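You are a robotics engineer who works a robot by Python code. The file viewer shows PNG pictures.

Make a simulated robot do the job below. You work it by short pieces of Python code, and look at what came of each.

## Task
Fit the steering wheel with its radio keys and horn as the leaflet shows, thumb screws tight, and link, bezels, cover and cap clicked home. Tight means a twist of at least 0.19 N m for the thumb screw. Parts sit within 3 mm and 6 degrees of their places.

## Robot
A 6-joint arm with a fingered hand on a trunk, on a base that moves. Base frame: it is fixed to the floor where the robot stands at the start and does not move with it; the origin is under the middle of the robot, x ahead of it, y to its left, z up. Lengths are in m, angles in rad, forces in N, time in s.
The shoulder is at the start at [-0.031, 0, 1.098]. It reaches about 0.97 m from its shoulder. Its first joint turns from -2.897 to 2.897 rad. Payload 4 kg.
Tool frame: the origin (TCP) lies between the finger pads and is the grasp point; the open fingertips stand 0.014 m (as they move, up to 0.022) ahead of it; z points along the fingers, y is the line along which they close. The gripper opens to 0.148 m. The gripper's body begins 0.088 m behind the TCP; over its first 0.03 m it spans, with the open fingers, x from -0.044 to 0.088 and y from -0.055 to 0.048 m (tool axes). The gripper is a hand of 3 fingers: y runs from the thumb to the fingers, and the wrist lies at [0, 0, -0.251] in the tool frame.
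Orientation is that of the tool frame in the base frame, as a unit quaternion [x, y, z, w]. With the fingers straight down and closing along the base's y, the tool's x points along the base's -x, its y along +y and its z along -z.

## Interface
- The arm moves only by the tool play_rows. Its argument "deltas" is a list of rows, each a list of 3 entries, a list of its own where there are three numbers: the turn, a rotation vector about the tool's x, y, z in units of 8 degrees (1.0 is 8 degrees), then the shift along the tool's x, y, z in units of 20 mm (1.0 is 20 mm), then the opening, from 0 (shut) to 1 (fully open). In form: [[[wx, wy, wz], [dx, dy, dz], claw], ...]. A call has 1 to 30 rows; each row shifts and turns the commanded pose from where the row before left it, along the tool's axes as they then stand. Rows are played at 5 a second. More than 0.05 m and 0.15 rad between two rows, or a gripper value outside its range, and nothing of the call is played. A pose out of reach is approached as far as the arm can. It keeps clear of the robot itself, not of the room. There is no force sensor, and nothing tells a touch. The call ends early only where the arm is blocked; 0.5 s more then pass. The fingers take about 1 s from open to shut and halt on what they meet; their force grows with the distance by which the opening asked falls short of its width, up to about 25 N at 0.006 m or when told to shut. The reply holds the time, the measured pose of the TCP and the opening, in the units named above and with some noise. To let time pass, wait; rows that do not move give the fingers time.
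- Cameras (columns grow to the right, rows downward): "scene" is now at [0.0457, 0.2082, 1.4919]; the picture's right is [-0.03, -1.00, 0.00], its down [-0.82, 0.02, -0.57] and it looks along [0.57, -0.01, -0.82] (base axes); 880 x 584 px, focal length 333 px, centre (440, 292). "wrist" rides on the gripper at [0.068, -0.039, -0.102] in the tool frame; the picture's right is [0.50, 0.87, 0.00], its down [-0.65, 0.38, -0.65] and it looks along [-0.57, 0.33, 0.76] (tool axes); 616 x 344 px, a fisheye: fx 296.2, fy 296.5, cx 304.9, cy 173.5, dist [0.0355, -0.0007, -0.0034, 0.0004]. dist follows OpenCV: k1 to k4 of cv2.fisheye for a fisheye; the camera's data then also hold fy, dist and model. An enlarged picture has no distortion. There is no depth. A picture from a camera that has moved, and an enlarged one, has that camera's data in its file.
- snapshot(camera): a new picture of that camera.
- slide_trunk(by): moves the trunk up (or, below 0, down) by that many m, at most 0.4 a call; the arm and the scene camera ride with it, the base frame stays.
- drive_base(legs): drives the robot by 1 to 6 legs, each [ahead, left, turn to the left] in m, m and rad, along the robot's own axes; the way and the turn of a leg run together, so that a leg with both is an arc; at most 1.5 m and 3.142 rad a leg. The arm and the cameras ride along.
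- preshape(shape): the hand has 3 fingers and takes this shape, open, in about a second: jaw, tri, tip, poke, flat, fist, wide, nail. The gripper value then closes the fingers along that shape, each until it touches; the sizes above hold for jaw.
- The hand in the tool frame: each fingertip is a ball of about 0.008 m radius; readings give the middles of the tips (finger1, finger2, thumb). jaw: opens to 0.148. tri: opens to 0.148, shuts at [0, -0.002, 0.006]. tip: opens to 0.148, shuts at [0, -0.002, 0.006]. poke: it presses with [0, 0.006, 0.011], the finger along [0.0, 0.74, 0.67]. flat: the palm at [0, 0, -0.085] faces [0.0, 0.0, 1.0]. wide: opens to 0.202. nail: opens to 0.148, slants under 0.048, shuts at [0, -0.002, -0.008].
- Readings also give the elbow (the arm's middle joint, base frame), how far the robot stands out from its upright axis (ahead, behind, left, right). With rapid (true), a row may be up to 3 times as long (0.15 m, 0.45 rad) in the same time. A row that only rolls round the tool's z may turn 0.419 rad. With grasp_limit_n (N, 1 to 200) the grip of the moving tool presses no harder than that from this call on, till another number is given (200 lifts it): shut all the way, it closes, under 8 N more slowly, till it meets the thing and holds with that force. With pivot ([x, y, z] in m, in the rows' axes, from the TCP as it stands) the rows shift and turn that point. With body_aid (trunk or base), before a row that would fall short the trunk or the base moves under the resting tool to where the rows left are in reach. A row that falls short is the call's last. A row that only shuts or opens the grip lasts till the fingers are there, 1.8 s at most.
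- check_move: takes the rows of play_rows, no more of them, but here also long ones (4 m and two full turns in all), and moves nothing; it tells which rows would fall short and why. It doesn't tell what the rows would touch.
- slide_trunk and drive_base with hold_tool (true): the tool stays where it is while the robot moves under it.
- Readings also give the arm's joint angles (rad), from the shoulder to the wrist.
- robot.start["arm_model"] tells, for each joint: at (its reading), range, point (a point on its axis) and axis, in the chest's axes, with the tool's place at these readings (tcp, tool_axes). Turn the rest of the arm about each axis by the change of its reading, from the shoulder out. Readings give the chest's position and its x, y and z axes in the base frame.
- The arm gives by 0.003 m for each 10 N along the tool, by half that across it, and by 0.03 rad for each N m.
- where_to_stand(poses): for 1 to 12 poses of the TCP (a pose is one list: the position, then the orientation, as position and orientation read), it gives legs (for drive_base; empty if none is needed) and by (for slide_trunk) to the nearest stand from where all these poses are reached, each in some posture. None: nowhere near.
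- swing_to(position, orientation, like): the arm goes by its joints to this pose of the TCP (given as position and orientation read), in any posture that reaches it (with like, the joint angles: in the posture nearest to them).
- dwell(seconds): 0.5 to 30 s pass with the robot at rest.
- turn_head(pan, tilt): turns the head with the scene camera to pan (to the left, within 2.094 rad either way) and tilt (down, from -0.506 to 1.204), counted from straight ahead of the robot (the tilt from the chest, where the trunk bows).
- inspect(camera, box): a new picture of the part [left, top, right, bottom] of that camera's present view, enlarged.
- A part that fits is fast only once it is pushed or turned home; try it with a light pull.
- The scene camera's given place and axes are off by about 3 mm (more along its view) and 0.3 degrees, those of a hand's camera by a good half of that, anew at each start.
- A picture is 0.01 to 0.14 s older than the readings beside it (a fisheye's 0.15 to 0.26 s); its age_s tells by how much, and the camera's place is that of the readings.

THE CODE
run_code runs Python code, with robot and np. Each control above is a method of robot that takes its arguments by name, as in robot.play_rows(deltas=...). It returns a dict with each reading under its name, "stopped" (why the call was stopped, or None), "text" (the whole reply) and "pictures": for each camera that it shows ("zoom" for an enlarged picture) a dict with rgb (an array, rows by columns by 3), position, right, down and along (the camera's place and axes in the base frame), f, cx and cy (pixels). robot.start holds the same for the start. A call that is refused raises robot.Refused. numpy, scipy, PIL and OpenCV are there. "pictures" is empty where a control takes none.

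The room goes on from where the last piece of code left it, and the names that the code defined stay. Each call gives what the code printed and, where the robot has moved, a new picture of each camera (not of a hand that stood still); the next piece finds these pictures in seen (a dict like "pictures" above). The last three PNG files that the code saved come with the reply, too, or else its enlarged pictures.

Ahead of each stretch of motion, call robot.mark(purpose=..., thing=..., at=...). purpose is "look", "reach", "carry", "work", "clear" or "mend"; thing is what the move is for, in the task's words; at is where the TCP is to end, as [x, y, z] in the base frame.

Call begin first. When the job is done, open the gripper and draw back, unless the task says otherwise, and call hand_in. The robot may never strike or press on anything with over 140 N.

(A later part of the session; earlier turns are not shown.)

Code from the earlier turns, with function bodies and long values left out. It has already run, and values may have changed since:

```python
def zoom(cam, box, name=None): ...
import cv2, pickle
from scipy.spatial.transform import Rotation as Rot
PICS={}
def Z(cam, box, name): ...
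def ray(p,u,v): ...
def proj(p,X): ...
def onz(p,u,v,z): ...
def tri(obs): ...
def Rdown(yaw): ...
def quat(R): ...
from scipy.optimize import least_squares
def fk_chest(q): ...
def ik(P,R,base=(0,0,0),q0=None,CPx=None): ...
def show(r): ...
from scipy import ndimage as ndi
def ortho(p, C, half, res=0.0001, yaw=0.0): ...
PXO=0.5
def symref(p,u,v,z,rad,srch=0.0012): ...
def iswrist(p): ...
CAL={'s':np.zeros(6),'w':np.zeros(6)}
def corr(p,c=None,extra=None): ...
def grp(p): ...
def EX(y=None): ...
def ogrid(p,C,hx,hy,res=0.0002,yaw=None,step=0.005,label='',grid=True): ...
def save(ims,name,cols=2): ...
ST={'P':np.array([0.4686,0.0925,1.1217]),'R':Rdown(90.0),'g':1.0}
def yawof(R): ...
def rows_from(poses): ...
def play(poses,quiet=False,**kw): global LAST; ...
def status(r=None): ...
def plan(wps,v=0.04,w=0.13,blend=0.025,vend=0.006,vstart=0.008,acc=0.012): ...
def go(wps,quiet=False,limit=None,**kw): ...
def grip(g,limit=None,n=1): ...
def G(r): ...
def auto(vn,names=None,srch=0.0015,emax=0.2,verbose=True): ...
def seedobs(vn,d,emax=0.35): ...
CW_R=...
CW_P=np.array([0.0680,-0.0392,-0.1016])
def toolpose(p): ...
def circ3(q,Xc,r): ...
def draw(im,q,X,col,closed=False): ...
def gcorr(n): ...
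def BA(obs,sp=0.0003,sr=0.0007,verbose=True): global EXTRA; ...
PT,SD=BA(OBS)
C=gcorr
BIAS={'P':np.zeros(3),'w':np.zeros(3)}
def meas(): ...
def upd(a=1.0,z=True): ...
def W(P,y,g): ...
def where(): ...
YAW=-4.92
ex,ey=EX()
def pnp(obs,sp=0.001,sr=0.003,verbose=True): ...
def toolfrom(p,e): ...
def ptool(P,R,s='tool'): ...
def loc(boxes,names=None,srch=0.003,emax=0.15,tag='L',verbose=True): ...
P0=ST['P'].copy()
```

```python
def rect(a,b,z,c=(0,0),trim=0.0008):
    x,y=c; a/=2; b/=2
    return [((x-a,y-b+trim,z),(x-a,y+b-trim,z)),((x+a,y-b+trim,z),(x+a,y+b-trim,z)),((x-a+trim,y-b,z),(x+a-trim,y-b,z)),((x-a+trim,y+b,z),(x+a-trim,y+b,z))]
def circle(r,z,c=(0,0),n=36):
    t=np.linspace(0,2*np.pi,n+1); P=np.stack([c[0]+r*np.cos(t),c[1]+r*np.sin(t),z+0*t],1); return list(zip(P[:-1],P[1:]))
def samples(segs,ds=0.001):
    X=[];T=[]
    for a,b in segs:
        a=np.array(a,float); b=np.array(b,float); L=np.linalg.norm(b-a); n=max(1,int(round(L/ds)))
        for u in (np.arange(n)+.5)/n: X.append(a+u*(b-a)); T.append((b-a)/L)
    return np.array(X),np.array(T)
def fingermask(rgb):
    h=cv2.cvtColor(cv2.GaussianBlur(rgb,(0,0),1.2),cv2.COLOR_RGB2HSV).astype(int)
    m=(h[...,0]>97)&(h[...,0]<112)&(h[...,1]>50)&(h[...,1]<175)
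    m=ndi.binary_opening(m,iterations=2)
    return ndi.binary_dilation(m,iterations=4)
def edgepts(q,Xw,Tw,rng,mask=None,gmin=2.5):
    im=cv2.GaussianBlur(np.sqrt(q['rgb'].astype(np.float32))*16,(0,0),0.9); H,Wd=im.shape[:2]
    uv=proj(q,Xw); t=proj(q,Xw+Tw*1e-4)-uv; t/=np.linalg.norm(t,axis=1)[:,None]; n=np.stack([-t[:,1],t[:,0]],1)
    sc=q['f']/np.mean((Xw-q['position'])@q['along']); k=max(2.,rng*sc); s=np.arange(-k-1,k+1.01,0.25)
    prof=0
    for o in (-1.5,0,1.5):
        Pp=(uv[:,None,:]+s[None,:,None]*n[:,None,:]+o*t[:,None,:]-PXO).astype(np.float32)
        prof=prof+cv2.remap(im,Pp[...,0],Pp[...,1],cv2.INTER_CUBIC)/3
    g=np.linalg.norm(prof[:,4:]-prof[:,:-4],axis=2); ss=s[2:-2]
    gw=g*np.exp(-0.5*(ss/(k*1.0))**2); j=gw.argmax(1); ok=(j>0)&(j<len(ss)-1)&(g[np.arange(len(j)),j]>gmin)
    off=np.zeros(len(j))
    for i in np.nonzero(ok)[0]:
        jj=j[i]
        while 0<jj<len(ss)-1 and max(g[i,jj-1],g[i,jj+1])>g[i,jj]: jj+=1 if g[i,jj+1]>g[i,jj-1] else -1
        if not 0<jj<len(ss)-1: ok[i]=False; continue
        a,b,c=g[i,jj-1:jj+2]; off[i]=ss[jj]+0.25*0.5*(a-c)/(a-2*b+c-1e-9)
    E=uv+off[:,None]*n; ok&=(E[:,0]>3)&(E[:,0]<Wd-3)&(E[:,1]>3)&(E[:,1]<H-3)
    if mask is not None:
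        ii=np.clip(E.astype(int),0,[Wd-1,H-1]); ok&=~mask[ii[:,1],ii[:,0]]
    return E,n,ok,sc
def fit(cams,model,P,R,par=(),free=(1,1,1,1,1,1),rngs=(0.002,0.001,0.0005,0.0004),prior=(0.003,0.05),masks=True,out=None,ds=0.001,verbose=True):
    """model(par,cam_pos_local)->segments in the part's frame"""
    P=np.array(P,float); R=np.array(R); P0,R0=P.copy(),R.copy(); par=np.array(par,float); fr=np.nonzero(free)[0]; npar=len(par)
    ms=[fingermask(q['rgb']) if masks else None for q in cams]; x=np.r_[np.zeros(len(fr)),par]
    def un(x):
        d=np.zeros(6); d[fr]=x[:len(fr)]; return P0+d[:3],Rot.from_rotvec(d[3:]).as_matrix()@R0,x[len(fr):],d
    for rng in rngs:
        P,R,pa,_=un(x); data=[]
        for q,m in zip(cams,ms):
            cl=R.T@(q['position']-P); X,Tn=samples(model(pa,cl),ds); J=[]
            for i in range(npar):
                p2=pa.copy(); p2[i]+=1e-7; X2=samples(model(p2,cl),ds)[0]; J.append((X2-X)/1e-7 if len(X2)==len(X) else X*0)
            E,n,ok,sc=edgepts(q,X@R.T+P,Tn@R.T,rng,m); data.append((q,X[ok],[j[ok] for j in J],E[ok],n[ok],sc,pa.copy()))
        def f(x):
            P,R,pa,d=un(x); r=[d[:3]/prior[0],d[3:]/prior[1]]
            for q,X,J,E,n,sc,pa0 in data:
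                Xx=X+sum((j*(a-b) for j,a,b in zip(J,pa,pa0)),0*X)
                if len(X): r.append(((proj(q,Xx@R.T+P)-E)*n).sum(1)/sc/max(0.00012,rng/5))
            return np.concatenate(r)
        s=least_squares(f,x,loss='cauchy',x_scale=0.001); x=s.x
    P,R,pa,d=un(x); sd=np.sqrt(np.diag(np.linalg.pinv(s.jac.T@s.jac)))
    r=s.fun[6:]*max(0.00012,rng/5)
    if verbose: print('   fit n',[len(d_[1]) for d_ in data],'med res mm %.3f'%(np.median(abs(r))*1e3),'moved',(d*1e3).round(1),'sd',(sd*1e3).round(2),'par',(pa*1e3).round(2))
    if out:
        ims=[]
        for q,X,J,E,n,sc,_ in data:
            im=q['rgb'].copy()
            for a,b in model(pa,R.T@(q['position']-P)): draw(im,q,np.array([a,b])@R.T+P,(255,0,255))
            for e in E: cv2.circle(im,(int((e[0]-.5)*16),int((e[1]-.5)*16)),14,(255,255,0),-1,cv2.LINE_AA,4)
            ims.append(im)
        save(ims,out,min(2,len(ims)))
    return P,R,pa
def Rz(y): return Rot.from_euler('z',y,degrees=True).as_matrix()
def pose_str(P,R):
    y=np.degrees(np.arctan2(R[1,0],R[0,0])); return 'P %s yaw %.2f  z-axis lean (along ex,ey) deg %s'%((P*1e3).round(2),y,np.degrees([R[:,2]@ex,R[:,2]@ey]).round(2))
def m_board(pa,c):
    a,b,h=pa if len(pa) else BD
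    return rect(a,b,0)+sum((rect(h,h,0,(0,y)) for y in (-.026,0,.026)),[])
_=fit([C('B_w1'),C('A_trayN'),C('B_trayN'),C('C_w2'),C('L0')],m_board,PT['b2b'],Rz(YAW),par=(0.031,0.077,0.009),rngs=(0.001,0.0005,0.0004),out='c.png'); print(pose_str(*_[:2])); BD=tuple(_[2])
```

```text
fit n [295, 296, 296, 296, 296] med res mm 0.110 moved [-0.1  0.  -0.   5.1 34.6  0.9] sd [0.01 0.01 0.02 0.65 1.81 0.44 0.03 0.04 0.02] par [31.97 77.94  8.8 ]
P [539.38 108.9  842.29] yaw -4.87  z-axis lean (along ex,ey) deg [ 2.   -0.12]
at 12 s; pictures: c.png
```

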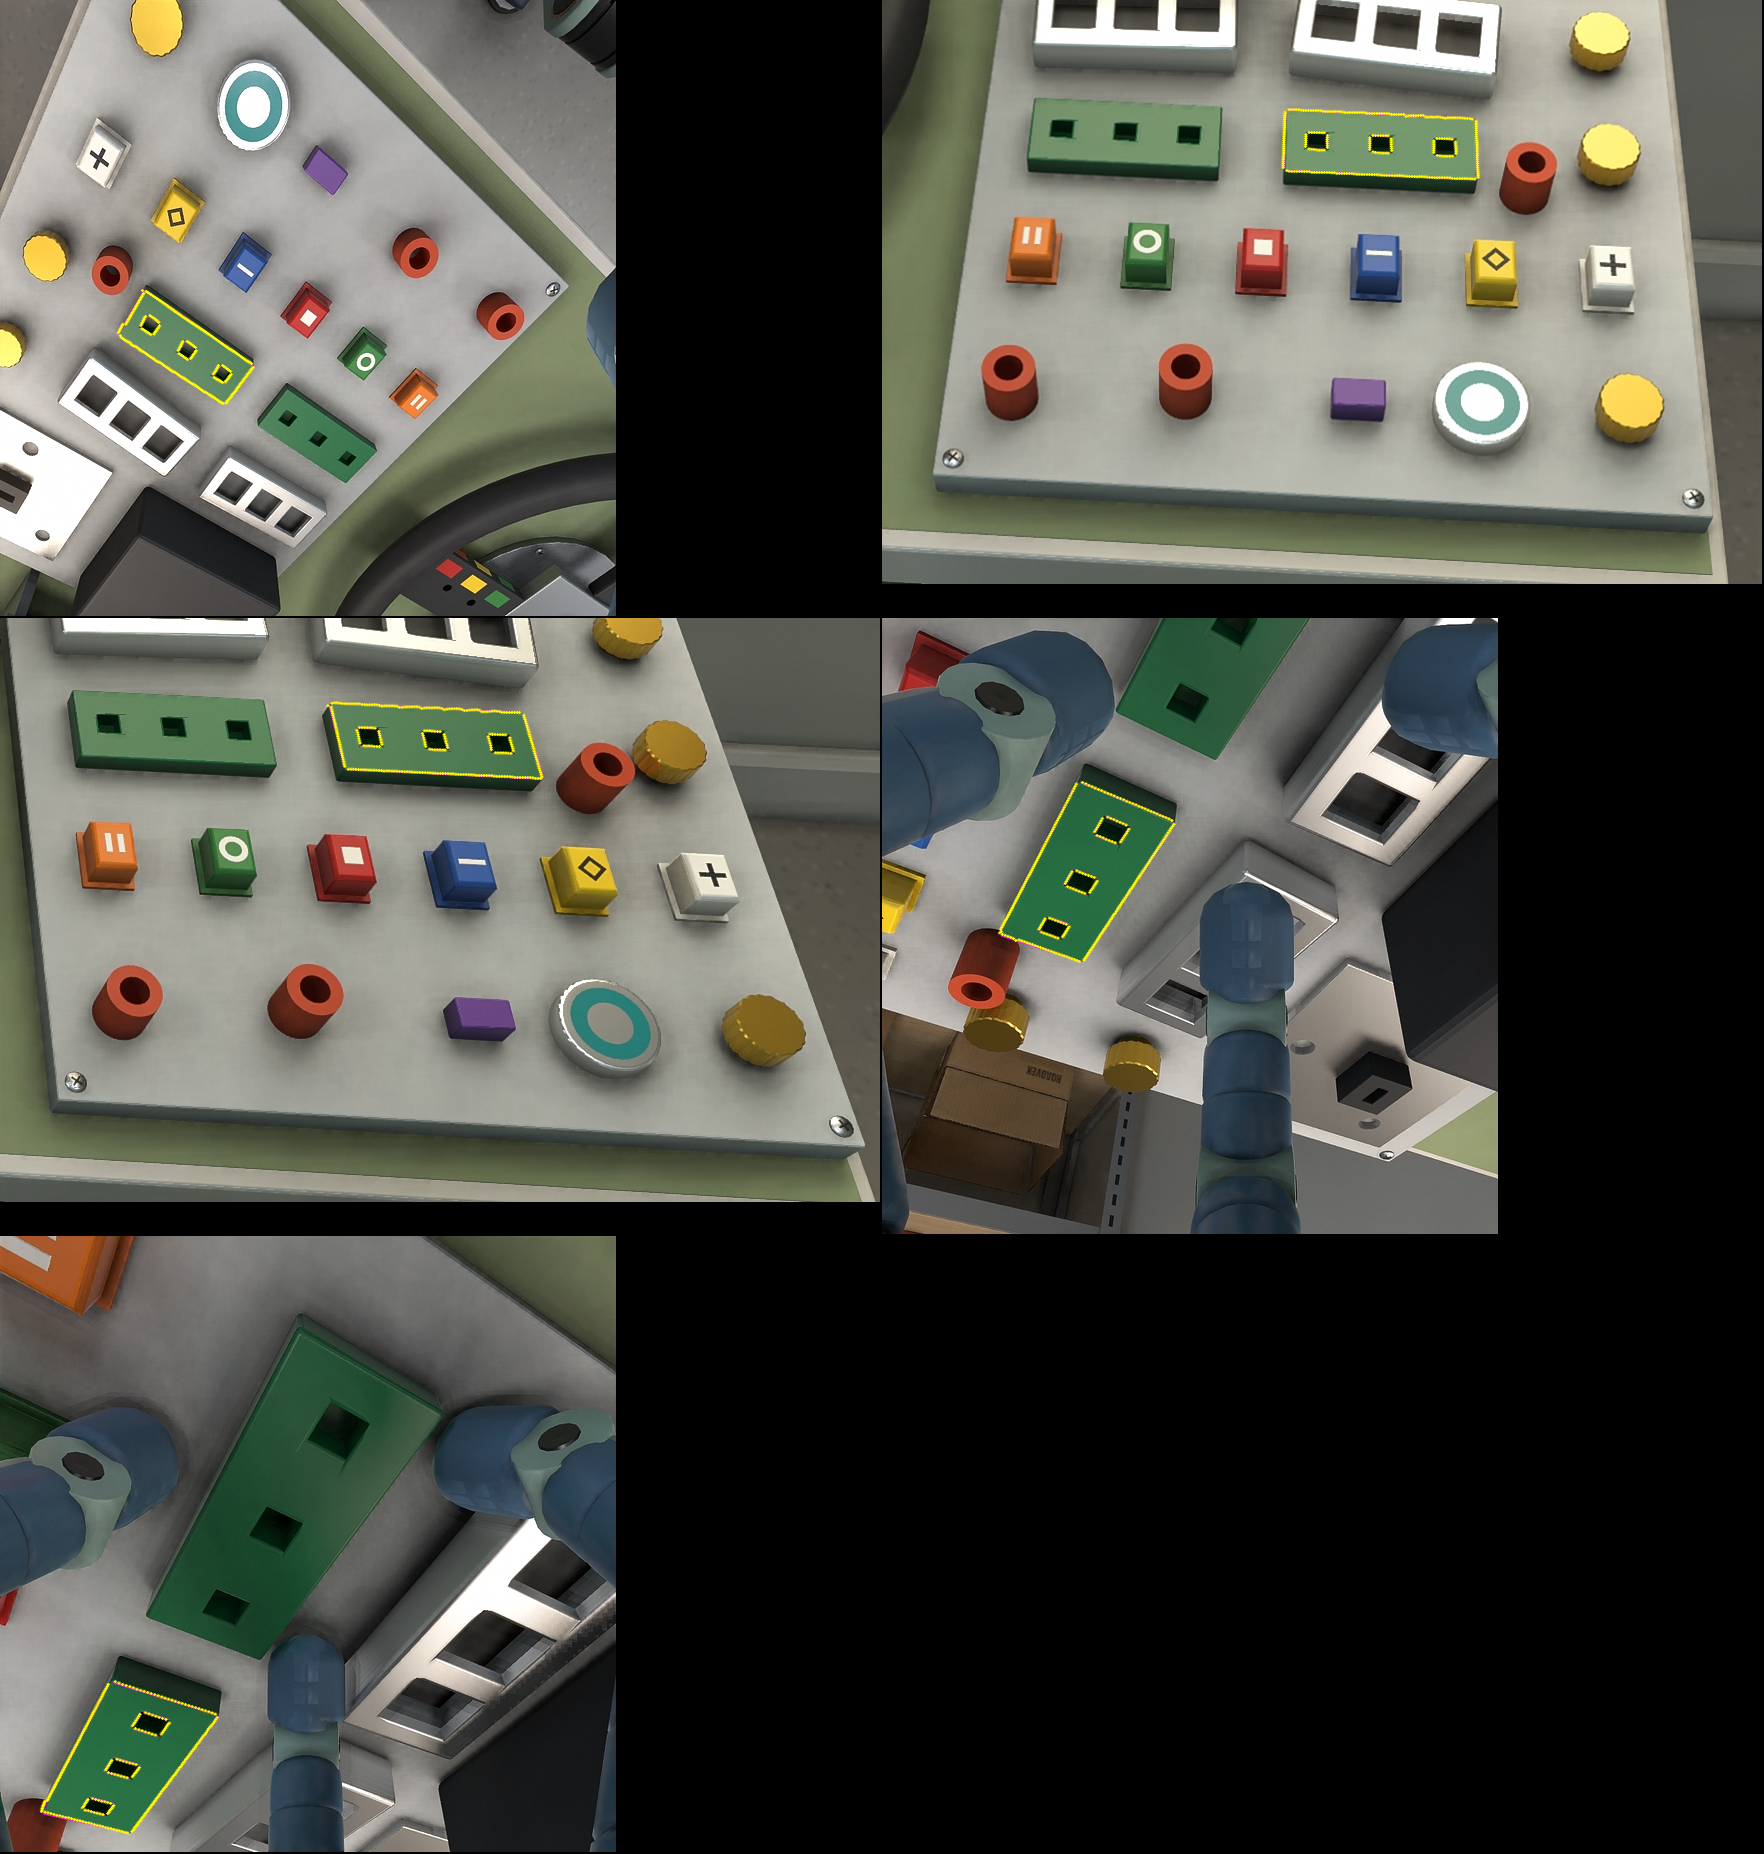

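```python
from scipy.spatial import ConvexHull
def cbox(a,b,z0,z1,c):
    V=[]
    for sx in (-1,1):
        for sy in (-1,1):
            for z,sz in ((z0,-1),(z1,1)):
                V+=[(sx*a/2,sy*(b/2-c),z-sz*c),(sx*(a/2-c),sy*b/2,z-sz*c),(sx*(a/2-c),sy*(b/2-c),z)]
    return np.array(V)
def cyl(r,z0,z1,c=0,n=48,cen=(0,0)):
    t=np.arange(n)*2*np.pi/n; L=[(r,z0),(r,z1)] if c==0 else [(r-c,z0),(r,z0+c),(r,z1-c),(r-c,z1)]
    return np.vstack([np.stack([cen[0]+rr*np.cos(t),cen[1]+rr*np.sin(t),z+0*t],1) for rr,z in L])
def hull(V,c,minlen=0.0):
    d=V.mean(0).round(3)-c; d/=np.linalg.norm(d); a=np.cross(d,[0.31,0.53,0.11]); a/=np.linalg.norm(a); b=np.cross(d,a)
    Y=V-c; h=ConvexHull(np.stack([Y@a,Y@b],1)/(Y@d)[:,None]).vertices; h=np.roll(h,-h.argmin())
    return [(V[i],V[j]) for i,j in zip(h,np.roll(h,-1)) if np.linalg.norm(V[i]-V[j])>minlen]
def m_board(pa,c):
    a,b,t,h=pa if len(pa) else BD
    return hull(cbox(a,b,-t,0,0.0008),c,0.003)+sum((rect(h,h,0,(0,y)) for y in (-.026,0,.026)),[])
_=fit([C('B_w1'),C('A_trayN'),C('B_trayN'),C('C_w2'),C('L0')],m_board,PT['b2b'],Rz(YAW),par=(0.031,0.077,0.0095,0.009),rngs=(0.001,0.0005,0.0004)); print(pose_str(*_[:2])); BD=tuple(_[2])
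_=fit([C('L0')],m_board,PT['b1b'],Rz(YAW),rngs=(0.001,0.0005,0.0004)); print(pose_str(*_[:2]))
P,R,o=loc([[170,20,440,250],[0,0,250,160]],['b2a','b2b','b2c','kOr','kGr','sl2','sl3','pN'])
PICS['S']=zoom('scene',[515,275,605,335])
cs=corr(PICS['S'],None,EXTRA[grp(PICS['C_s'])])
Pb,Rb,_=fit([C('L0')],m_board,PT['b1b']+[0,0.002,0.031],Rz(YAW),rngs=(0.003,0.002,0.001,0.0005,0.0004),prior=(0.005,0.2)); print(pose_str(Pb,Rb))
Pb,Rb,_=fit([C('L0'),cs],m_board,Pb,Rb,rngs=(0.001,0.0005,0.0004),out='c.png',prior=(0.005,0.2)); print(pose_str(Pb,Rb))
```

```text
fit n [314, 314, 314, 241, 310] med res mm 0.065 moved [-0.1  0.   0.1  0.2  2.1 -0.4] sd [0.01 0.01 0.02 0.52 1.44 0.34 0.02 0.03 0.03 0.02] par [31.98 78.07 10.12  8.7 ]
P [539.39 108.9  842.4 ] yaw -4.94  z-axis lean (along ex,ey) deg [ 0.12 -0.  ]
   fit n [313] med res mm 0.055 moved [  0.2  -0.4  -0.8 -13.4 -24.3  -2.4] sd [0.03 0.04 0.07 1.5  3.43 0.74] par []
P [548.66 212.15 841.37] yaw -5.05  z-axis lean (along ex,ey) deg [-1.45  0.65]
   pnp ex [-0.74 -1.64 -3.   -0.4   1.59  1.13] sd [0.17 0.16 0.24 1.36 1.31 0.49] {'b2a': 0.02, 'b2b': 0.02, 'b2c': 0.01, 'kGr': 0.05, 'kOr': 0.01, 'sl2': 0.03}
   tool [556.32 211.55 877.71] yaw -5.19 tilt mrad [3.5 1.2] minus cmd mm [-0.06 -0.46 -2.29] mrad [ 3.5  1.3 -4.7]
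   fit n [253] med res mm 0.085 moved [  0.2  -1.6  -2.9 -21.7 -98.5   8.4] sd [0.03 0.05 0.12 2.4  3.58 0.68] par []
P [548.74 212.95 870.27] yaw -4.40  z-axis lean (along ex,ey) deg [-5.72  0.73]
   fit n [252, 95] med res mm 0.098 moved [-0.   0.   0.1  1.3 -0.3  0.3] sd [0.03 0.03 0.06 1.61 3.04 0.64] par []
P [548.73 212.98 870.39] yaw -4.39  z-axis lean (along ex,ey) deg [-5.74  0.65]
at 12 s; pictures: c.png
```

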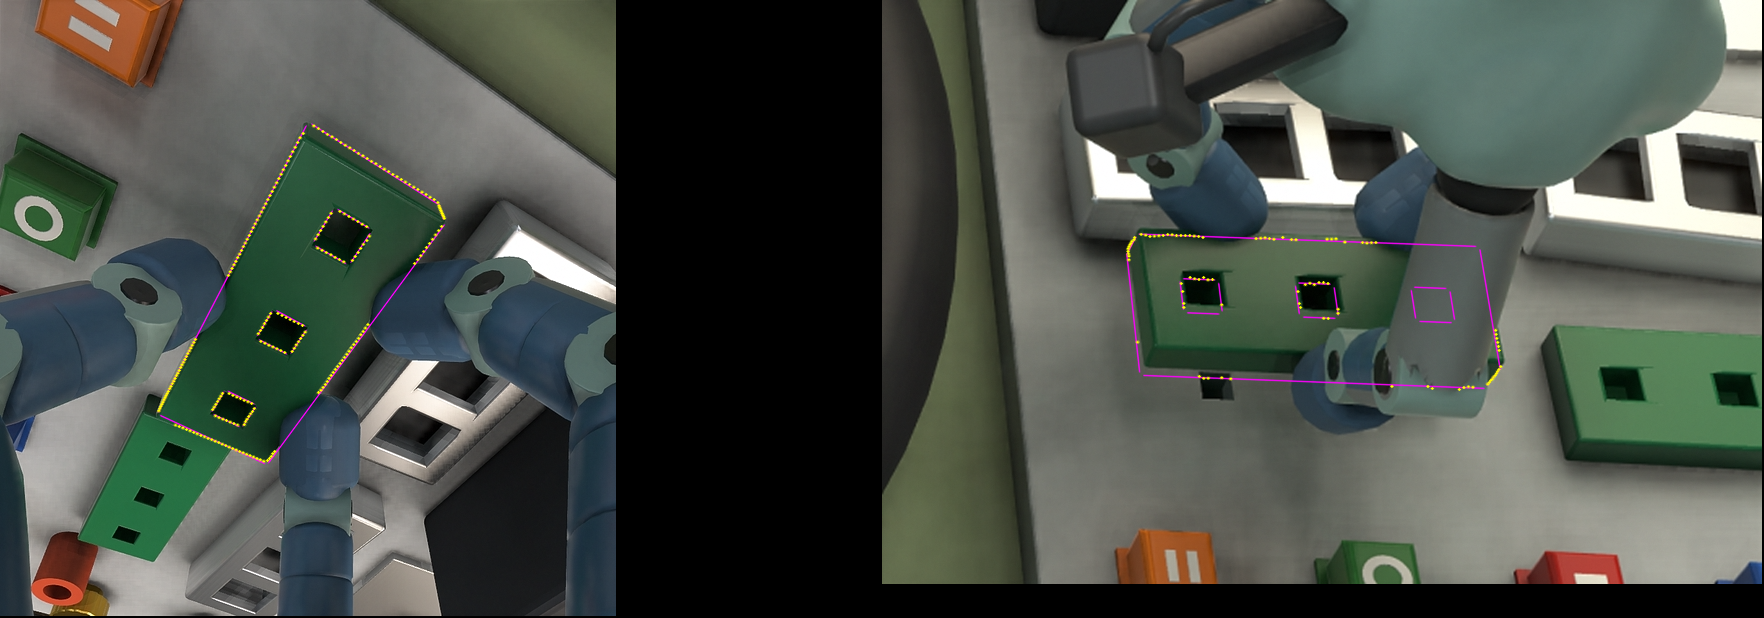

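```python
def inhand(Pp,Rp,P,R): return R.T@(Pp-P),R.T@Rp
def toolfor(Pp,Rp,H): R=Rp@H[1].T; return Pp-R@H[0],R
def settle(n=3): return [(ST['P'],ST['R'],ST['g'])]*n
def goto(wps,hold=3,quiet=False,limit=None,**kw):
    ps=plan(wps,**kw); ps+=[ps[-1]]*hold
    return play(ps,quiet=quiet,**({} if limit is None else {'grasp_limit_n':limit}))
Rb2=Rot.from_rotvec(np.radians(1.2)*ey+np.radians(0.6)*ex).as_matrix()@Rb
H=inhand(Pb+[0,0.0003,0.0006],Rb2,P,R); print(H[0],pose_str(Pb,Rb2))
SL=(PT['hL1']+PT['hL2'])/2; SR=(PT['hR1']+PT['hR2'])/2
WY=np.degrees(np.arctan2(-(SL-SR)[0],(SL-SR)[1])); print(SL,SR,WY)
Pt,Rt=toolfor(SL+[0,0,0.010+0.020],Rz(WY),H); print(Pt)
BIAS['P']=np.array([0.0002,0,0.0])
robot.mark(purpose='carry',thing='left key board',at=(Pt-[0,0,0.02]).tolist())
goto([W([0.565,0.24,0.955],Rt,0),W([Pt[0],Pt[1]-0.005,0.955],Rt,0),W(Pt,Rt,0)],blend=0.035)
where()
p=Z('wrist',[150,0,460,260],'b')
p=Z('scene',[345,245,475,330],'a')
```

```text
[ 0.001  -0.0077  0.0067] P [548.73 212.98 870.39] yaw -4.45  z-axis lean (along ex,ey) deg [-4.54  0.05]
[0.6083 0.5802 0.8734] [0.59   0.3667 0.8732] -4.900165269146491
[0.6164 0.5783 0.9095]
t 15.9 cmd [0.6162 0.5783 0.9095] yaw -5.6 | meas-cmd mm [ 1.1  1.  -0.7] mrad [1. 1. 4.] w 0.0416 g 0.0
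   tips [[0.0201, 0.0129, 0.003], [-0.018, 0.0129, 0.0026], [0.0002, -0.0288, 0.0059]] q [-0.499, 0.756, 0.0, 1.22, -0.026, 1.096, 0.606]
   tool [0.6165 0.5798 0.9094] yaw -5.41 tilt mrad [13.2 81.6] dev mm [ 0.1  1.4 -0.2]
at 16 s; pictures: scene, wrist, b.png, a.png
```

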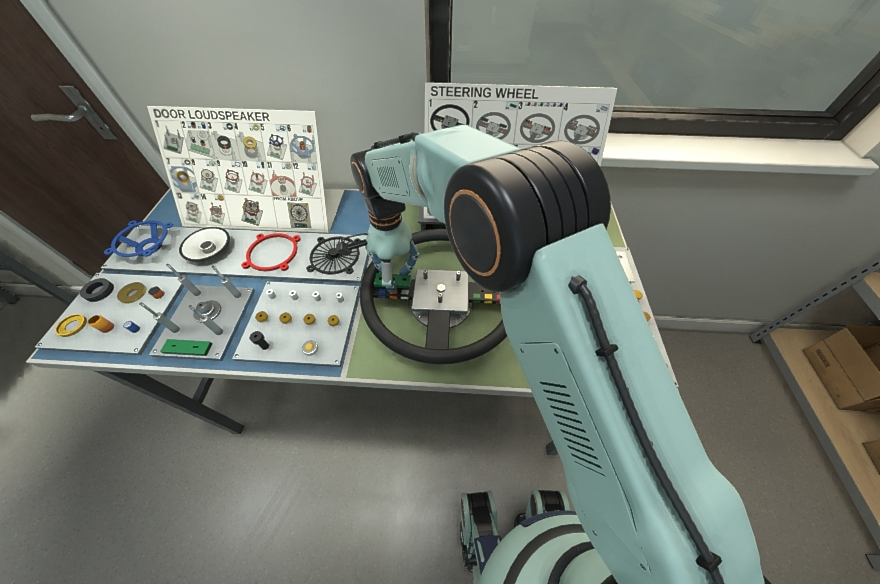

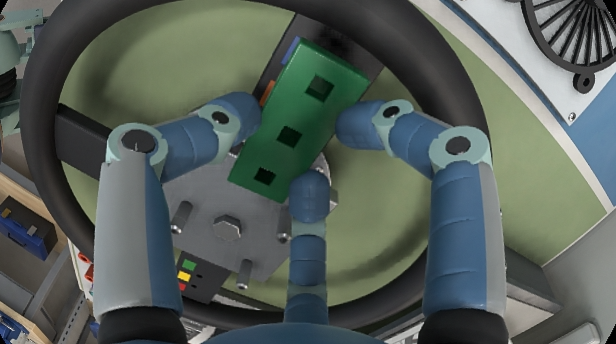

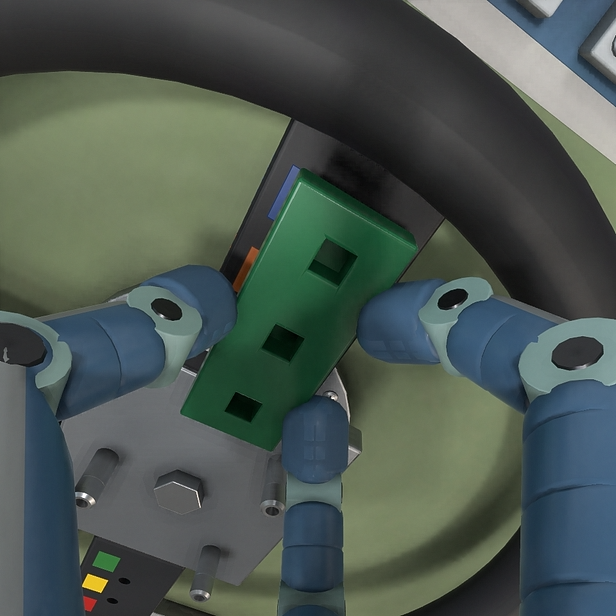

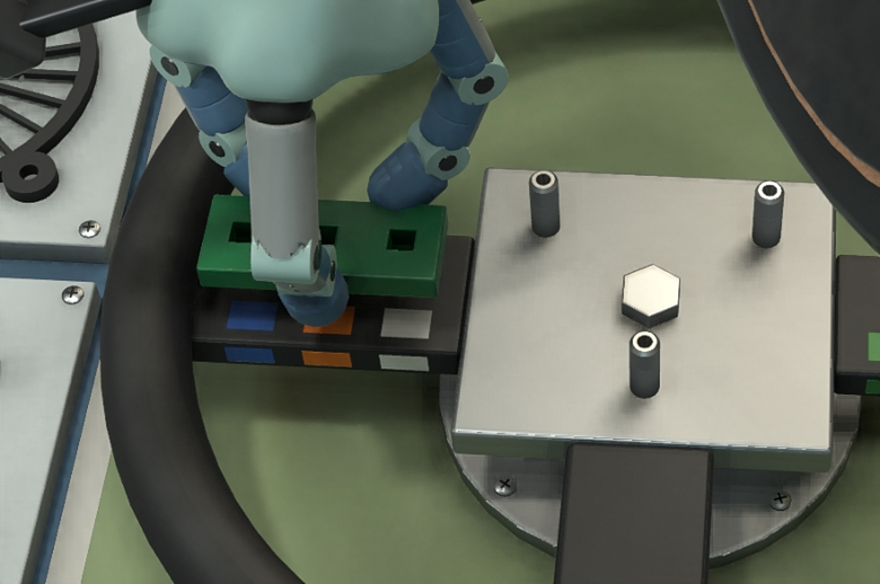

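```python
HUB=(SL+SR)/2; YAW=WY; ex,ey=EX(); RW=Rz(WY)
def wl(X): return RW.T@(np.array(X)-HUB)
def lw(x,y,z): return HUB+RW@np.array([x,y,z])
for k in ('hL1','hL2','hR1','hR2','sL','sR','sN','mBlue','mOr','mWh','mGr','mYe','mRe'): print(k,(wl(PT[k])*1e3).round(2))
def m_wheel_full(pa,c):
    ma,mb,mx,rh,rs,zs,ha,hb,sw,sz,sh=pa if len(pa) else WD
    S=[]
    for y in (.133,.107,.081,-.081,-.107,-.133):
        S+=rect(ma,mb,0.0001,(mx,y))
    for y in (.12,.094,-.094,-.12): S+=circle(rh,0,(0,y),12)
    for cc in ((.03,.038),(.03,-.038),(-.034,0)): S+=circle(rs,zs,cc,12)
    S+=[((ha,-.055,0),(ha,.055,0))]
    S+=[((hb,y,0),(hb,y*0+np.sign(y)*.14,0)) for y in (.068,-.068)]
    for y in (.133,.107,.081,-.081,-.107,-.133):
        S+=[((sw,y-mb/2+.001,z),(sw,y+mb/2-.001,z)) for z in (sz+sh/2,)]+[((sw,yy,sz+sh/2-.001),(sw,yy,sz-sh/2+.001)) for yy in (y-mb/2,y+mb/2)]
    return S
_=fit([C('B_hub'),C('A_hub')],m_wheel_full,HUB,RW,par=(.0116,.016,-.014,.0033,.0026,.0255,.055,.024,-.0241,-.0075,.009),rngs=(0.0015,0.001,0.0005,0.0004),out='c.png',masks=False); print(pose_str(*_[:2])); WD=tuple(_[2])
```

```text
hL1 [ -0.01 120.09   0.15]
hL2 [ 0.01 94.11  0.09]
hR1 [  0.   -94.11  -0.1 ]
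hR2 [  -0.   -120.1    -0.15]
sL [30.1  38.03 25.57]
sR [ 30.18 -38.02  25.45]
sN [-33.93   0.08  25.59]
mBlue [-13.84 133.01   0.31]
mOr [-13.81 107.06   0.25]
mWh [-13.75  81.09   0.12]
mGr [-13.77 -81.11   0.03]
mYe [ -13.76 -107.1    -0.04]
mRe [ -13.77 -133.11   -0.04]
   fit n [1026, 1098] med res mm 0.043 moved [ 0.  -0.  -0.   2.9  3.   1.3] sd [0.05 0.02 0.05 0.04 0.08 0.1  0.03 0.03 0.03 0.02 0.04 0.06 0.05 0.04 0.1  0.1  0.05] par [    11.66     16.09    -13.8       3.13      2.41     25.64     54.42     23.92    -25.46 -77813.43 155622.57]
P [599.17 473.45 873.26] yaw -4.83  z-axis lean (along ex,ey) deg [ 0.18 -0.15]
at 16 s; pictures: c.png
```

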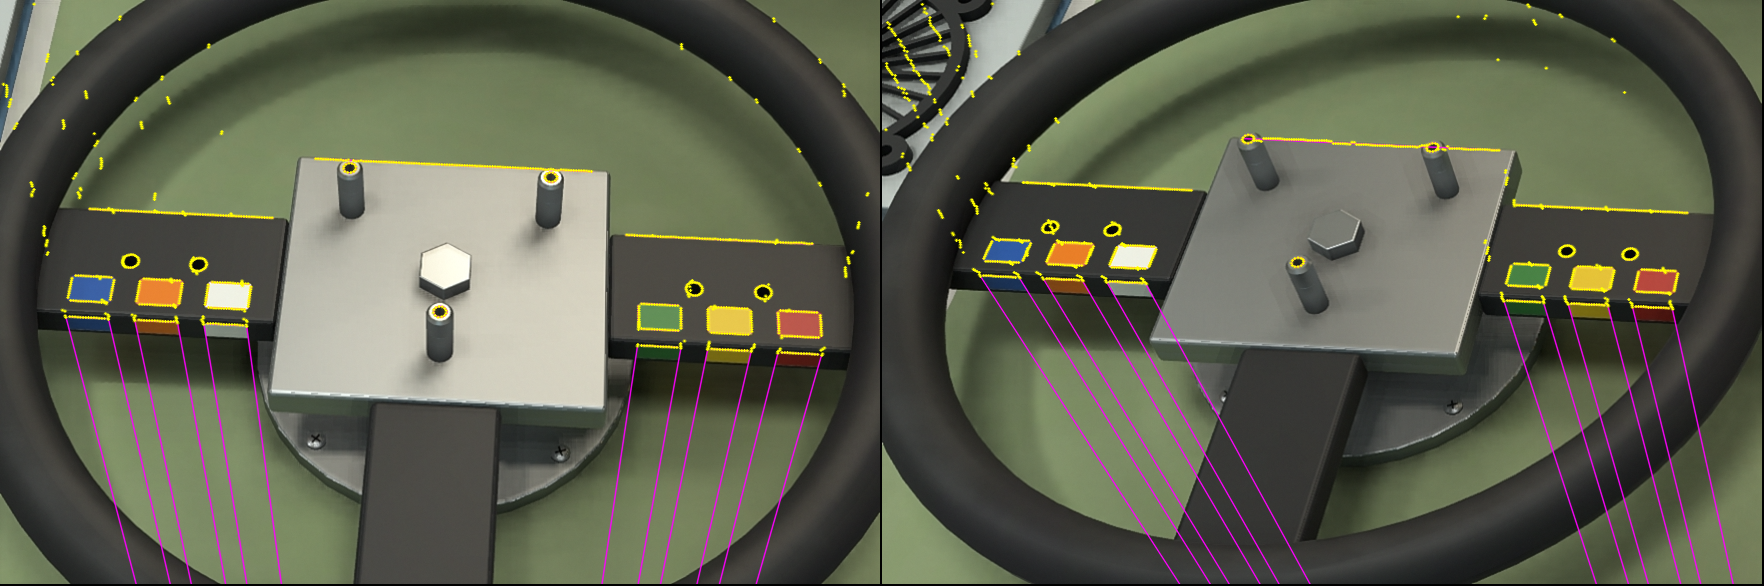

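```python
SHOW={'L':True,'R':True,'studs':True}
def m_wheel(pa,c):
    ma,mb,mx,rh,rs,zs,ha,hb,sw,sz=pa if len(pa) else WD
    S=[]
    for side,sg in (('L',1),('R',-1)):
        if SHOW[side]:
            for y in (.133,.107,.081): S+=rect(ma,mb,0.0001,(mx,sg*y))
            for y in (.12,.094): S+=circle(rh,0,(0,sg*y),12)
        if c[0]<-0.03:
            for y in (.133,.107,.081):
                y*=sg; S+=[((sw,y-mb/2+.001,sz),(sw,y+mb/2-.001,sz))]+[((sw,yy,sz-.001),(sw,yy,sz-.008)) for yy in (y-mb/2,y+mb/2)]
        if c[0]<0.02: S+=[((hb,sg*.068,0),(hb,sg*.14,0))]
    if SHOW['studs']:
        for cc in ((.0301,.038),(.0301,-.038),(-.0339,0)): S+=circle(rs,zs,cc,12)
    return S
_=fit([C('B_hub'),C('A_hub'),C('B_w3')],m_wheel,HUB,RW,par=(.0116,.016,-.0138,.0031,.0024,.0256,.055,.024,-.025,-.003),rngs=(0.001,0.0005,0.0004)); print(pose_str(*_[:2])); WD=tuple(_[2]); HUBF,RWF=_[:2]
def movecam(q,P0,R0,P1,R1):
    # the thing seen at (P1,R1) really is at (P0,R0)
    D=R0@R1.T; o=dict(q); o['position']=D@(q['position']-P1)+P0
    for k in ('right','down','along'): o[k]=D@q[k]
    return o
def boxfor(cam,pts,m=4):
    p=corr(robot.snapshot(camera=cam)['pictures'][cam]); uv=proj(p,np.array(pts)); H_,W_=p['rgb'].shape[:2]
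    return [int(max(0,uv[:,0].min()-m)),int(max(0,uv[:,1].min()-m)),int(min(W_,uv[:,0].max()+m)),int(min(H_,uv[:,1].max()+m))]
def corners(Cn,h): return [np.array(Cn)+np.array([a,b,c])*h for a in (-1,1) for b in (-1,1) for c in (-1,1)]
def shift_model(model,o): return lambda pa,c:[(np.array(a)-o,np.array(b)-o) for a,b in model(pa,c+o)]
def camfix(qs,model,P0,R0,near,out=None,rngs=(0.002,0.001,0.0005,0.0004),prior=(0.0004,0.0008),verbose=True):
    o=R0.T@(np.array(near)-P0); Pn=P0+R0@o
    P1,R1,_=fit(qs,shift_model(model,o),Pn,R0,rngs=rngs,prior=prior,out=out,verbose=verbose)
    return [movecam(q,Pn,R0,P1,R1) for q in qs]
def camtool(q):
    A=np.stack([q['right'],q['down'],q['along']],1)@Rot.from_rotvec(-CAL['w'][3:]).as_matrix()
    R=A@CW_R.T; return q['position']-A@CAL['w'][:3]-R@CW_P,R
qw=corr(PICS['b']); qs=corr(PICS['a'])
qw,=camfix([qw],m_wheel,HUBF,RWF,qw['position'],out='a.png',prior=(0.001,0.002)); ptool(*camtool(qw))
qs,=camfix([qs],m_wheel,HUBF,RWF,qs['position'],out='b.png')
P,R=camtool(qw)
Pb,Rb,_=fit([qw],m_board,P+R@H[0],R@H[1],prior=(0.005,0.2)); print(pose_str(Pb,Rb))
Pb,Rb,_=fit([qw,qs],m_board,Pb,Rb,rngs=(0.0015,0.001,0.0005,0.0004),out='c.png',prior=(0.005,0.2)); print(pose_str(Pb,Rb),wl(Pb)*1e3)
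```

```text
code27:57: RuntimeWarning: invalid value encountered in sqrt
  P,R,pa,d=un(x); sd=np.sqrt(np.diag(np.linalg.pinv(s.jac.T@s.jac)))
   fit n [666, 657, 370] med res mm 0.062 moved [-0.  -0.   0.   2.8  3.2  1.1] sd [0.02 0.01 0.02 0.2  0.98 0.13 0.02 0.02 0.02 0.01 0.02 0.04  nan 0.03 0.03 0.05] par [   11.62    16.16   -13.8      3.15     2.43    25.58 -4522.18    24.     -25.24    -2.43]
P [599.12 473.45 873.3 ] yaw -4.83  z-axis lean (along ex,ey) deg [ 0.2  -0.14]
   fit n [336] med res mm 0.059 moved [-0.4  2.3  1.3 -0.6 -6.3 -0.3] sd [0.21 0.06 0.14 0.48 1.47 0.14] par []
   tool [616.19 577.52 907.9 ] yaw -5.39 tilt mrad [13.8 87.8] minus cmd mm [ 0.   -0.81 -1.61] mrad [2.3 7.7 4.1]
   fit n [238] med res mm 0.046 moved [-0.2  0.5  0.3  0.1 -0.4 -0.3] sd [0.39 0.61 0.33 0.65 0.62 0.51] par []
   fit n [242] med res mm 0.072 moved [ -1.2   0.5   0.6 -12.7 -14.3   7.6] sd [0.03 0.03 0.08 1.85 4.09 0.73] par []
P [606.83 579.84 902.42] yaw -4.23  z-axis lean (along ex,ey) deg [-0.43  0.56]
   fit n [210, 243] med res mm 0.108 moved [-0.2  0.8  1.3 14.2 35.7 -9.8] sd [0.03 0.02 0.03 1.28 2.69 1.03] par []
P [606.6  580.69 903.69] yaw -4.78  z-axis lean (along ex,ey) deg [ 1.68 -0.08] [ -1.7394 107.4696  30.3963]
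at 16 s; pictures: a.png, b.png, c.png
```

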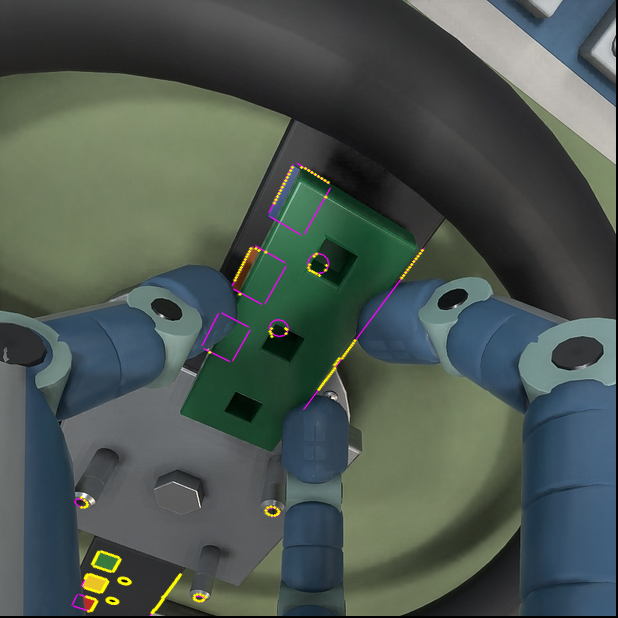

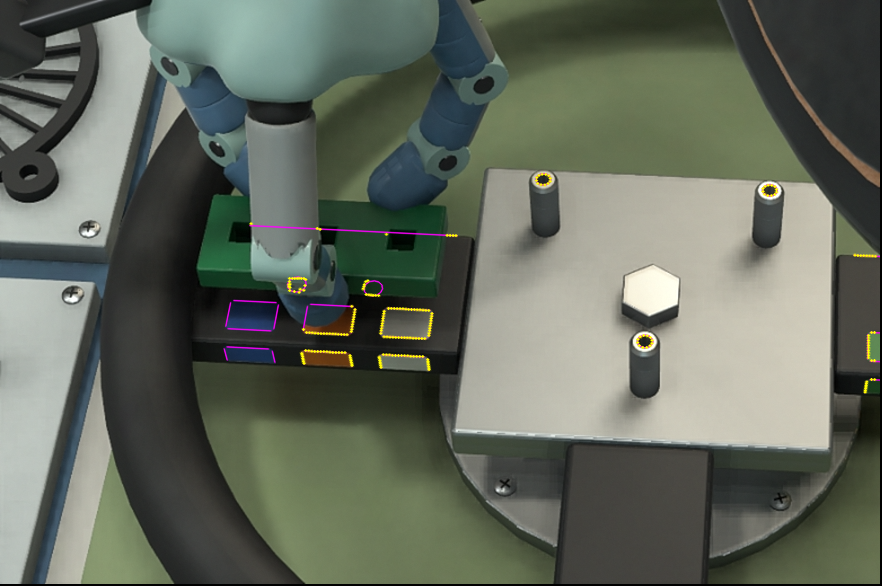

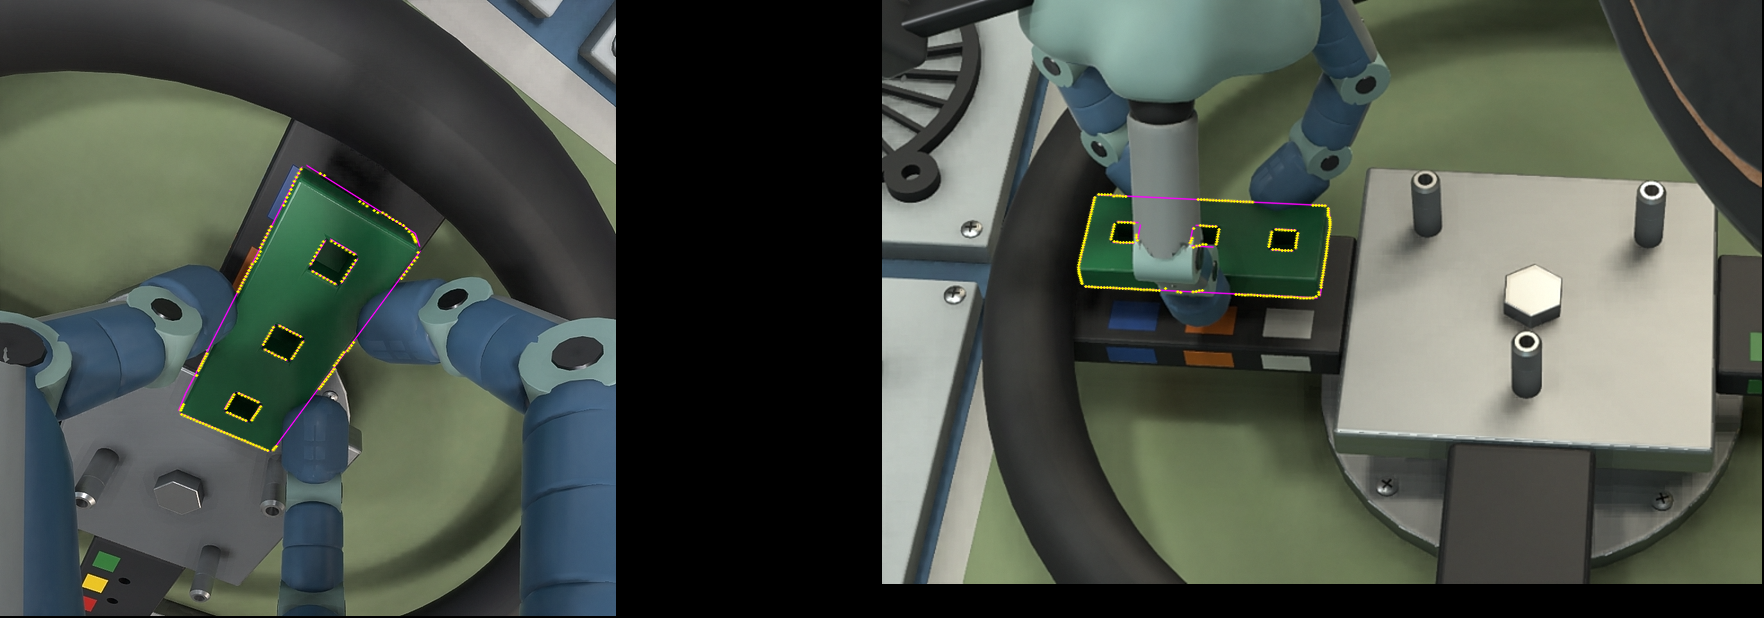

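```python
def greenmask(rgb):
    h=cv2.cvtColor(cv2.GaussianBlur(rgb,(0,0),1.2),cv2.COLOR_RGB2HSV).astype(int)
    return ndi.binary_dilation(ndi.binary_opening((h[...,0]>62)&(h[...,0]<88)&(h[...,1]>70),iterations=2),iterations=2)
def polymask(q,V,grow=3):
    m=np.zeros(q['rgb'].shape[:2],np.uint8); cv2.fillConvexPoly(m,cv2.convexHull(np.round(proj(q,V)).astype(np.int32)),1)
    return ndi.binary_dilation(m>0,iterations=grow)
_fm=fingermask; OCC=[]
def fit_masked(qs,*a,occ=(),**k):
    global fingermask
    d={id(q['rgb']):q for q in qs}
    def fm(rgb):
        m=_fm(rgb)
        for V in occ: m=m|polymask(d[id(rgb)],V)
        return m
    fingermask=fm
    try: return fit(qs,*a,**k)
    finally: fingermask=_fm
def camfix(qs,model,P0,R0,out=None,rngs=(0.002,0.001,0.0005,0.0004),occ=(),verbose=True):
    w=iswrist(qs[0]); prior=(0.0008,0.0012) if w else (0.0004,0.0006)
    near=qs[0]['position']; o=R0.T@(np.array(near)-P0); Pn=P0+R0@o
    P1,R1,_=fit_masked(qs,shift_model(model,o),Pn,R0,rngs=rngs,prior=prior,out=out,verbose=verbose,occ=occ)
    return [movecam(q,Pn,R0,P1,R1) for q in qs]
def nudge(d=(0,0,0),rot=(0,0,0),about=None,g=None):
    """waypoint: shift d (wheel axes, m) and turn rot (wheel axes, deg) about a point"""
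    D=Rot.from_rotvec(RW@np.radians(rot)).as_matrix(); A=ST['P'] if about is None else np.array(about)
    return (A+D@(ST['P']-A)+RW@np.array(d),D@ST['R'],ST['g'] if g is None else g)
def look(Pp,Rp,model,V,wbox,sbox,wmodel=None,rngs=(0.002,0.001,0.0005,0.0004),**k):
    occ=[V@Rp.T+Pp]; wm=wmodel or m_wheel
    qw,=camfix([corr(zoom('wrist',wbox))],wm,HUBF,RWF,occ=occ,out='a.png'); P,R=camtool(qw); ptool(P,R)
    qs,=camfix([corr(zoom('scene',sbox))],wm,HUBF,RWF,occ=occ,out='b.png')
    Pp,Rp,_=fit([qw,qs],model,Pp,Rp,rngs=rngs,out='c.png',prior=(0.005,0.1),**k); print('   part',pose_str(Pp,Rp),'wheel frame',(wl(Pp)*1e3).round(2))
    return Pp,Rp,P,R,qw,qs
VB=cbox(.032,.078,-.01,0,.0005)
goto([nudge((0.0019,-0.0003,-0.009),(0,-0.8,0),about=Pb)],v=0.004,vstart=0.004,vend=0.003)
Pb,Rb,P,R,qw,qs=look(lw(0,.107,.0214),Rz(WY),m_board,VB,[150,0,460,260],[345,245,475,330])
```

```text
t 17.2 cmd [0.618  0.5779 0.9006] yaw -5.6 | meas-cmd mm [ 1.4  0.7 -1.7] mrad [ 2. -3.  2.] w 0.0415 g 0.0
   tips [[0.0201, 0.0129, 0.003], [-0.018, 0.0129, 0.0026], [-0.0001, -0.0307, 0.0058]] q [-0.501, 0.761, 0.0, 1.234, -0.038, 1.059, 0.613]
   fit n [200] med res mm 0.043 moved [-0.2  1.3  0.5 -2.6 -5.9 -0.9] sd [0.25 0.1  0.15 0.52 1.89 0.14] par []
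   tool [618.16 578.2  899.95] yaw -5.32 tilt mrad [14.6 70.2] minus cmd mm [ 0.18  0.32 -0.7 ] mrad [4.3 3.9 5.2]
   fit n [167] med res mm 0.049 moved [-0.1  0.5  0.4  0.1 -0.2 -0.3] sd [0.29 0.5  0.29 0.54 0.48 0.45] par []
   fit n [226, 244] med res mm 0.080 moved [ 0.1  0.6  0.1  8.8 10.4  0.6] sd [0.02 0.02 0.03 0.98 2.29 0.7 ] par []
   part P [608.43 580.7  894.82] yaw -4.86  z-axis lean (along ex,ey) deg [ 0.64 -0.45] wheel frame [  0.09 107.65  21.53]
at 17 s; pictures: scene, wrist, a.png, b.png, c.png
```

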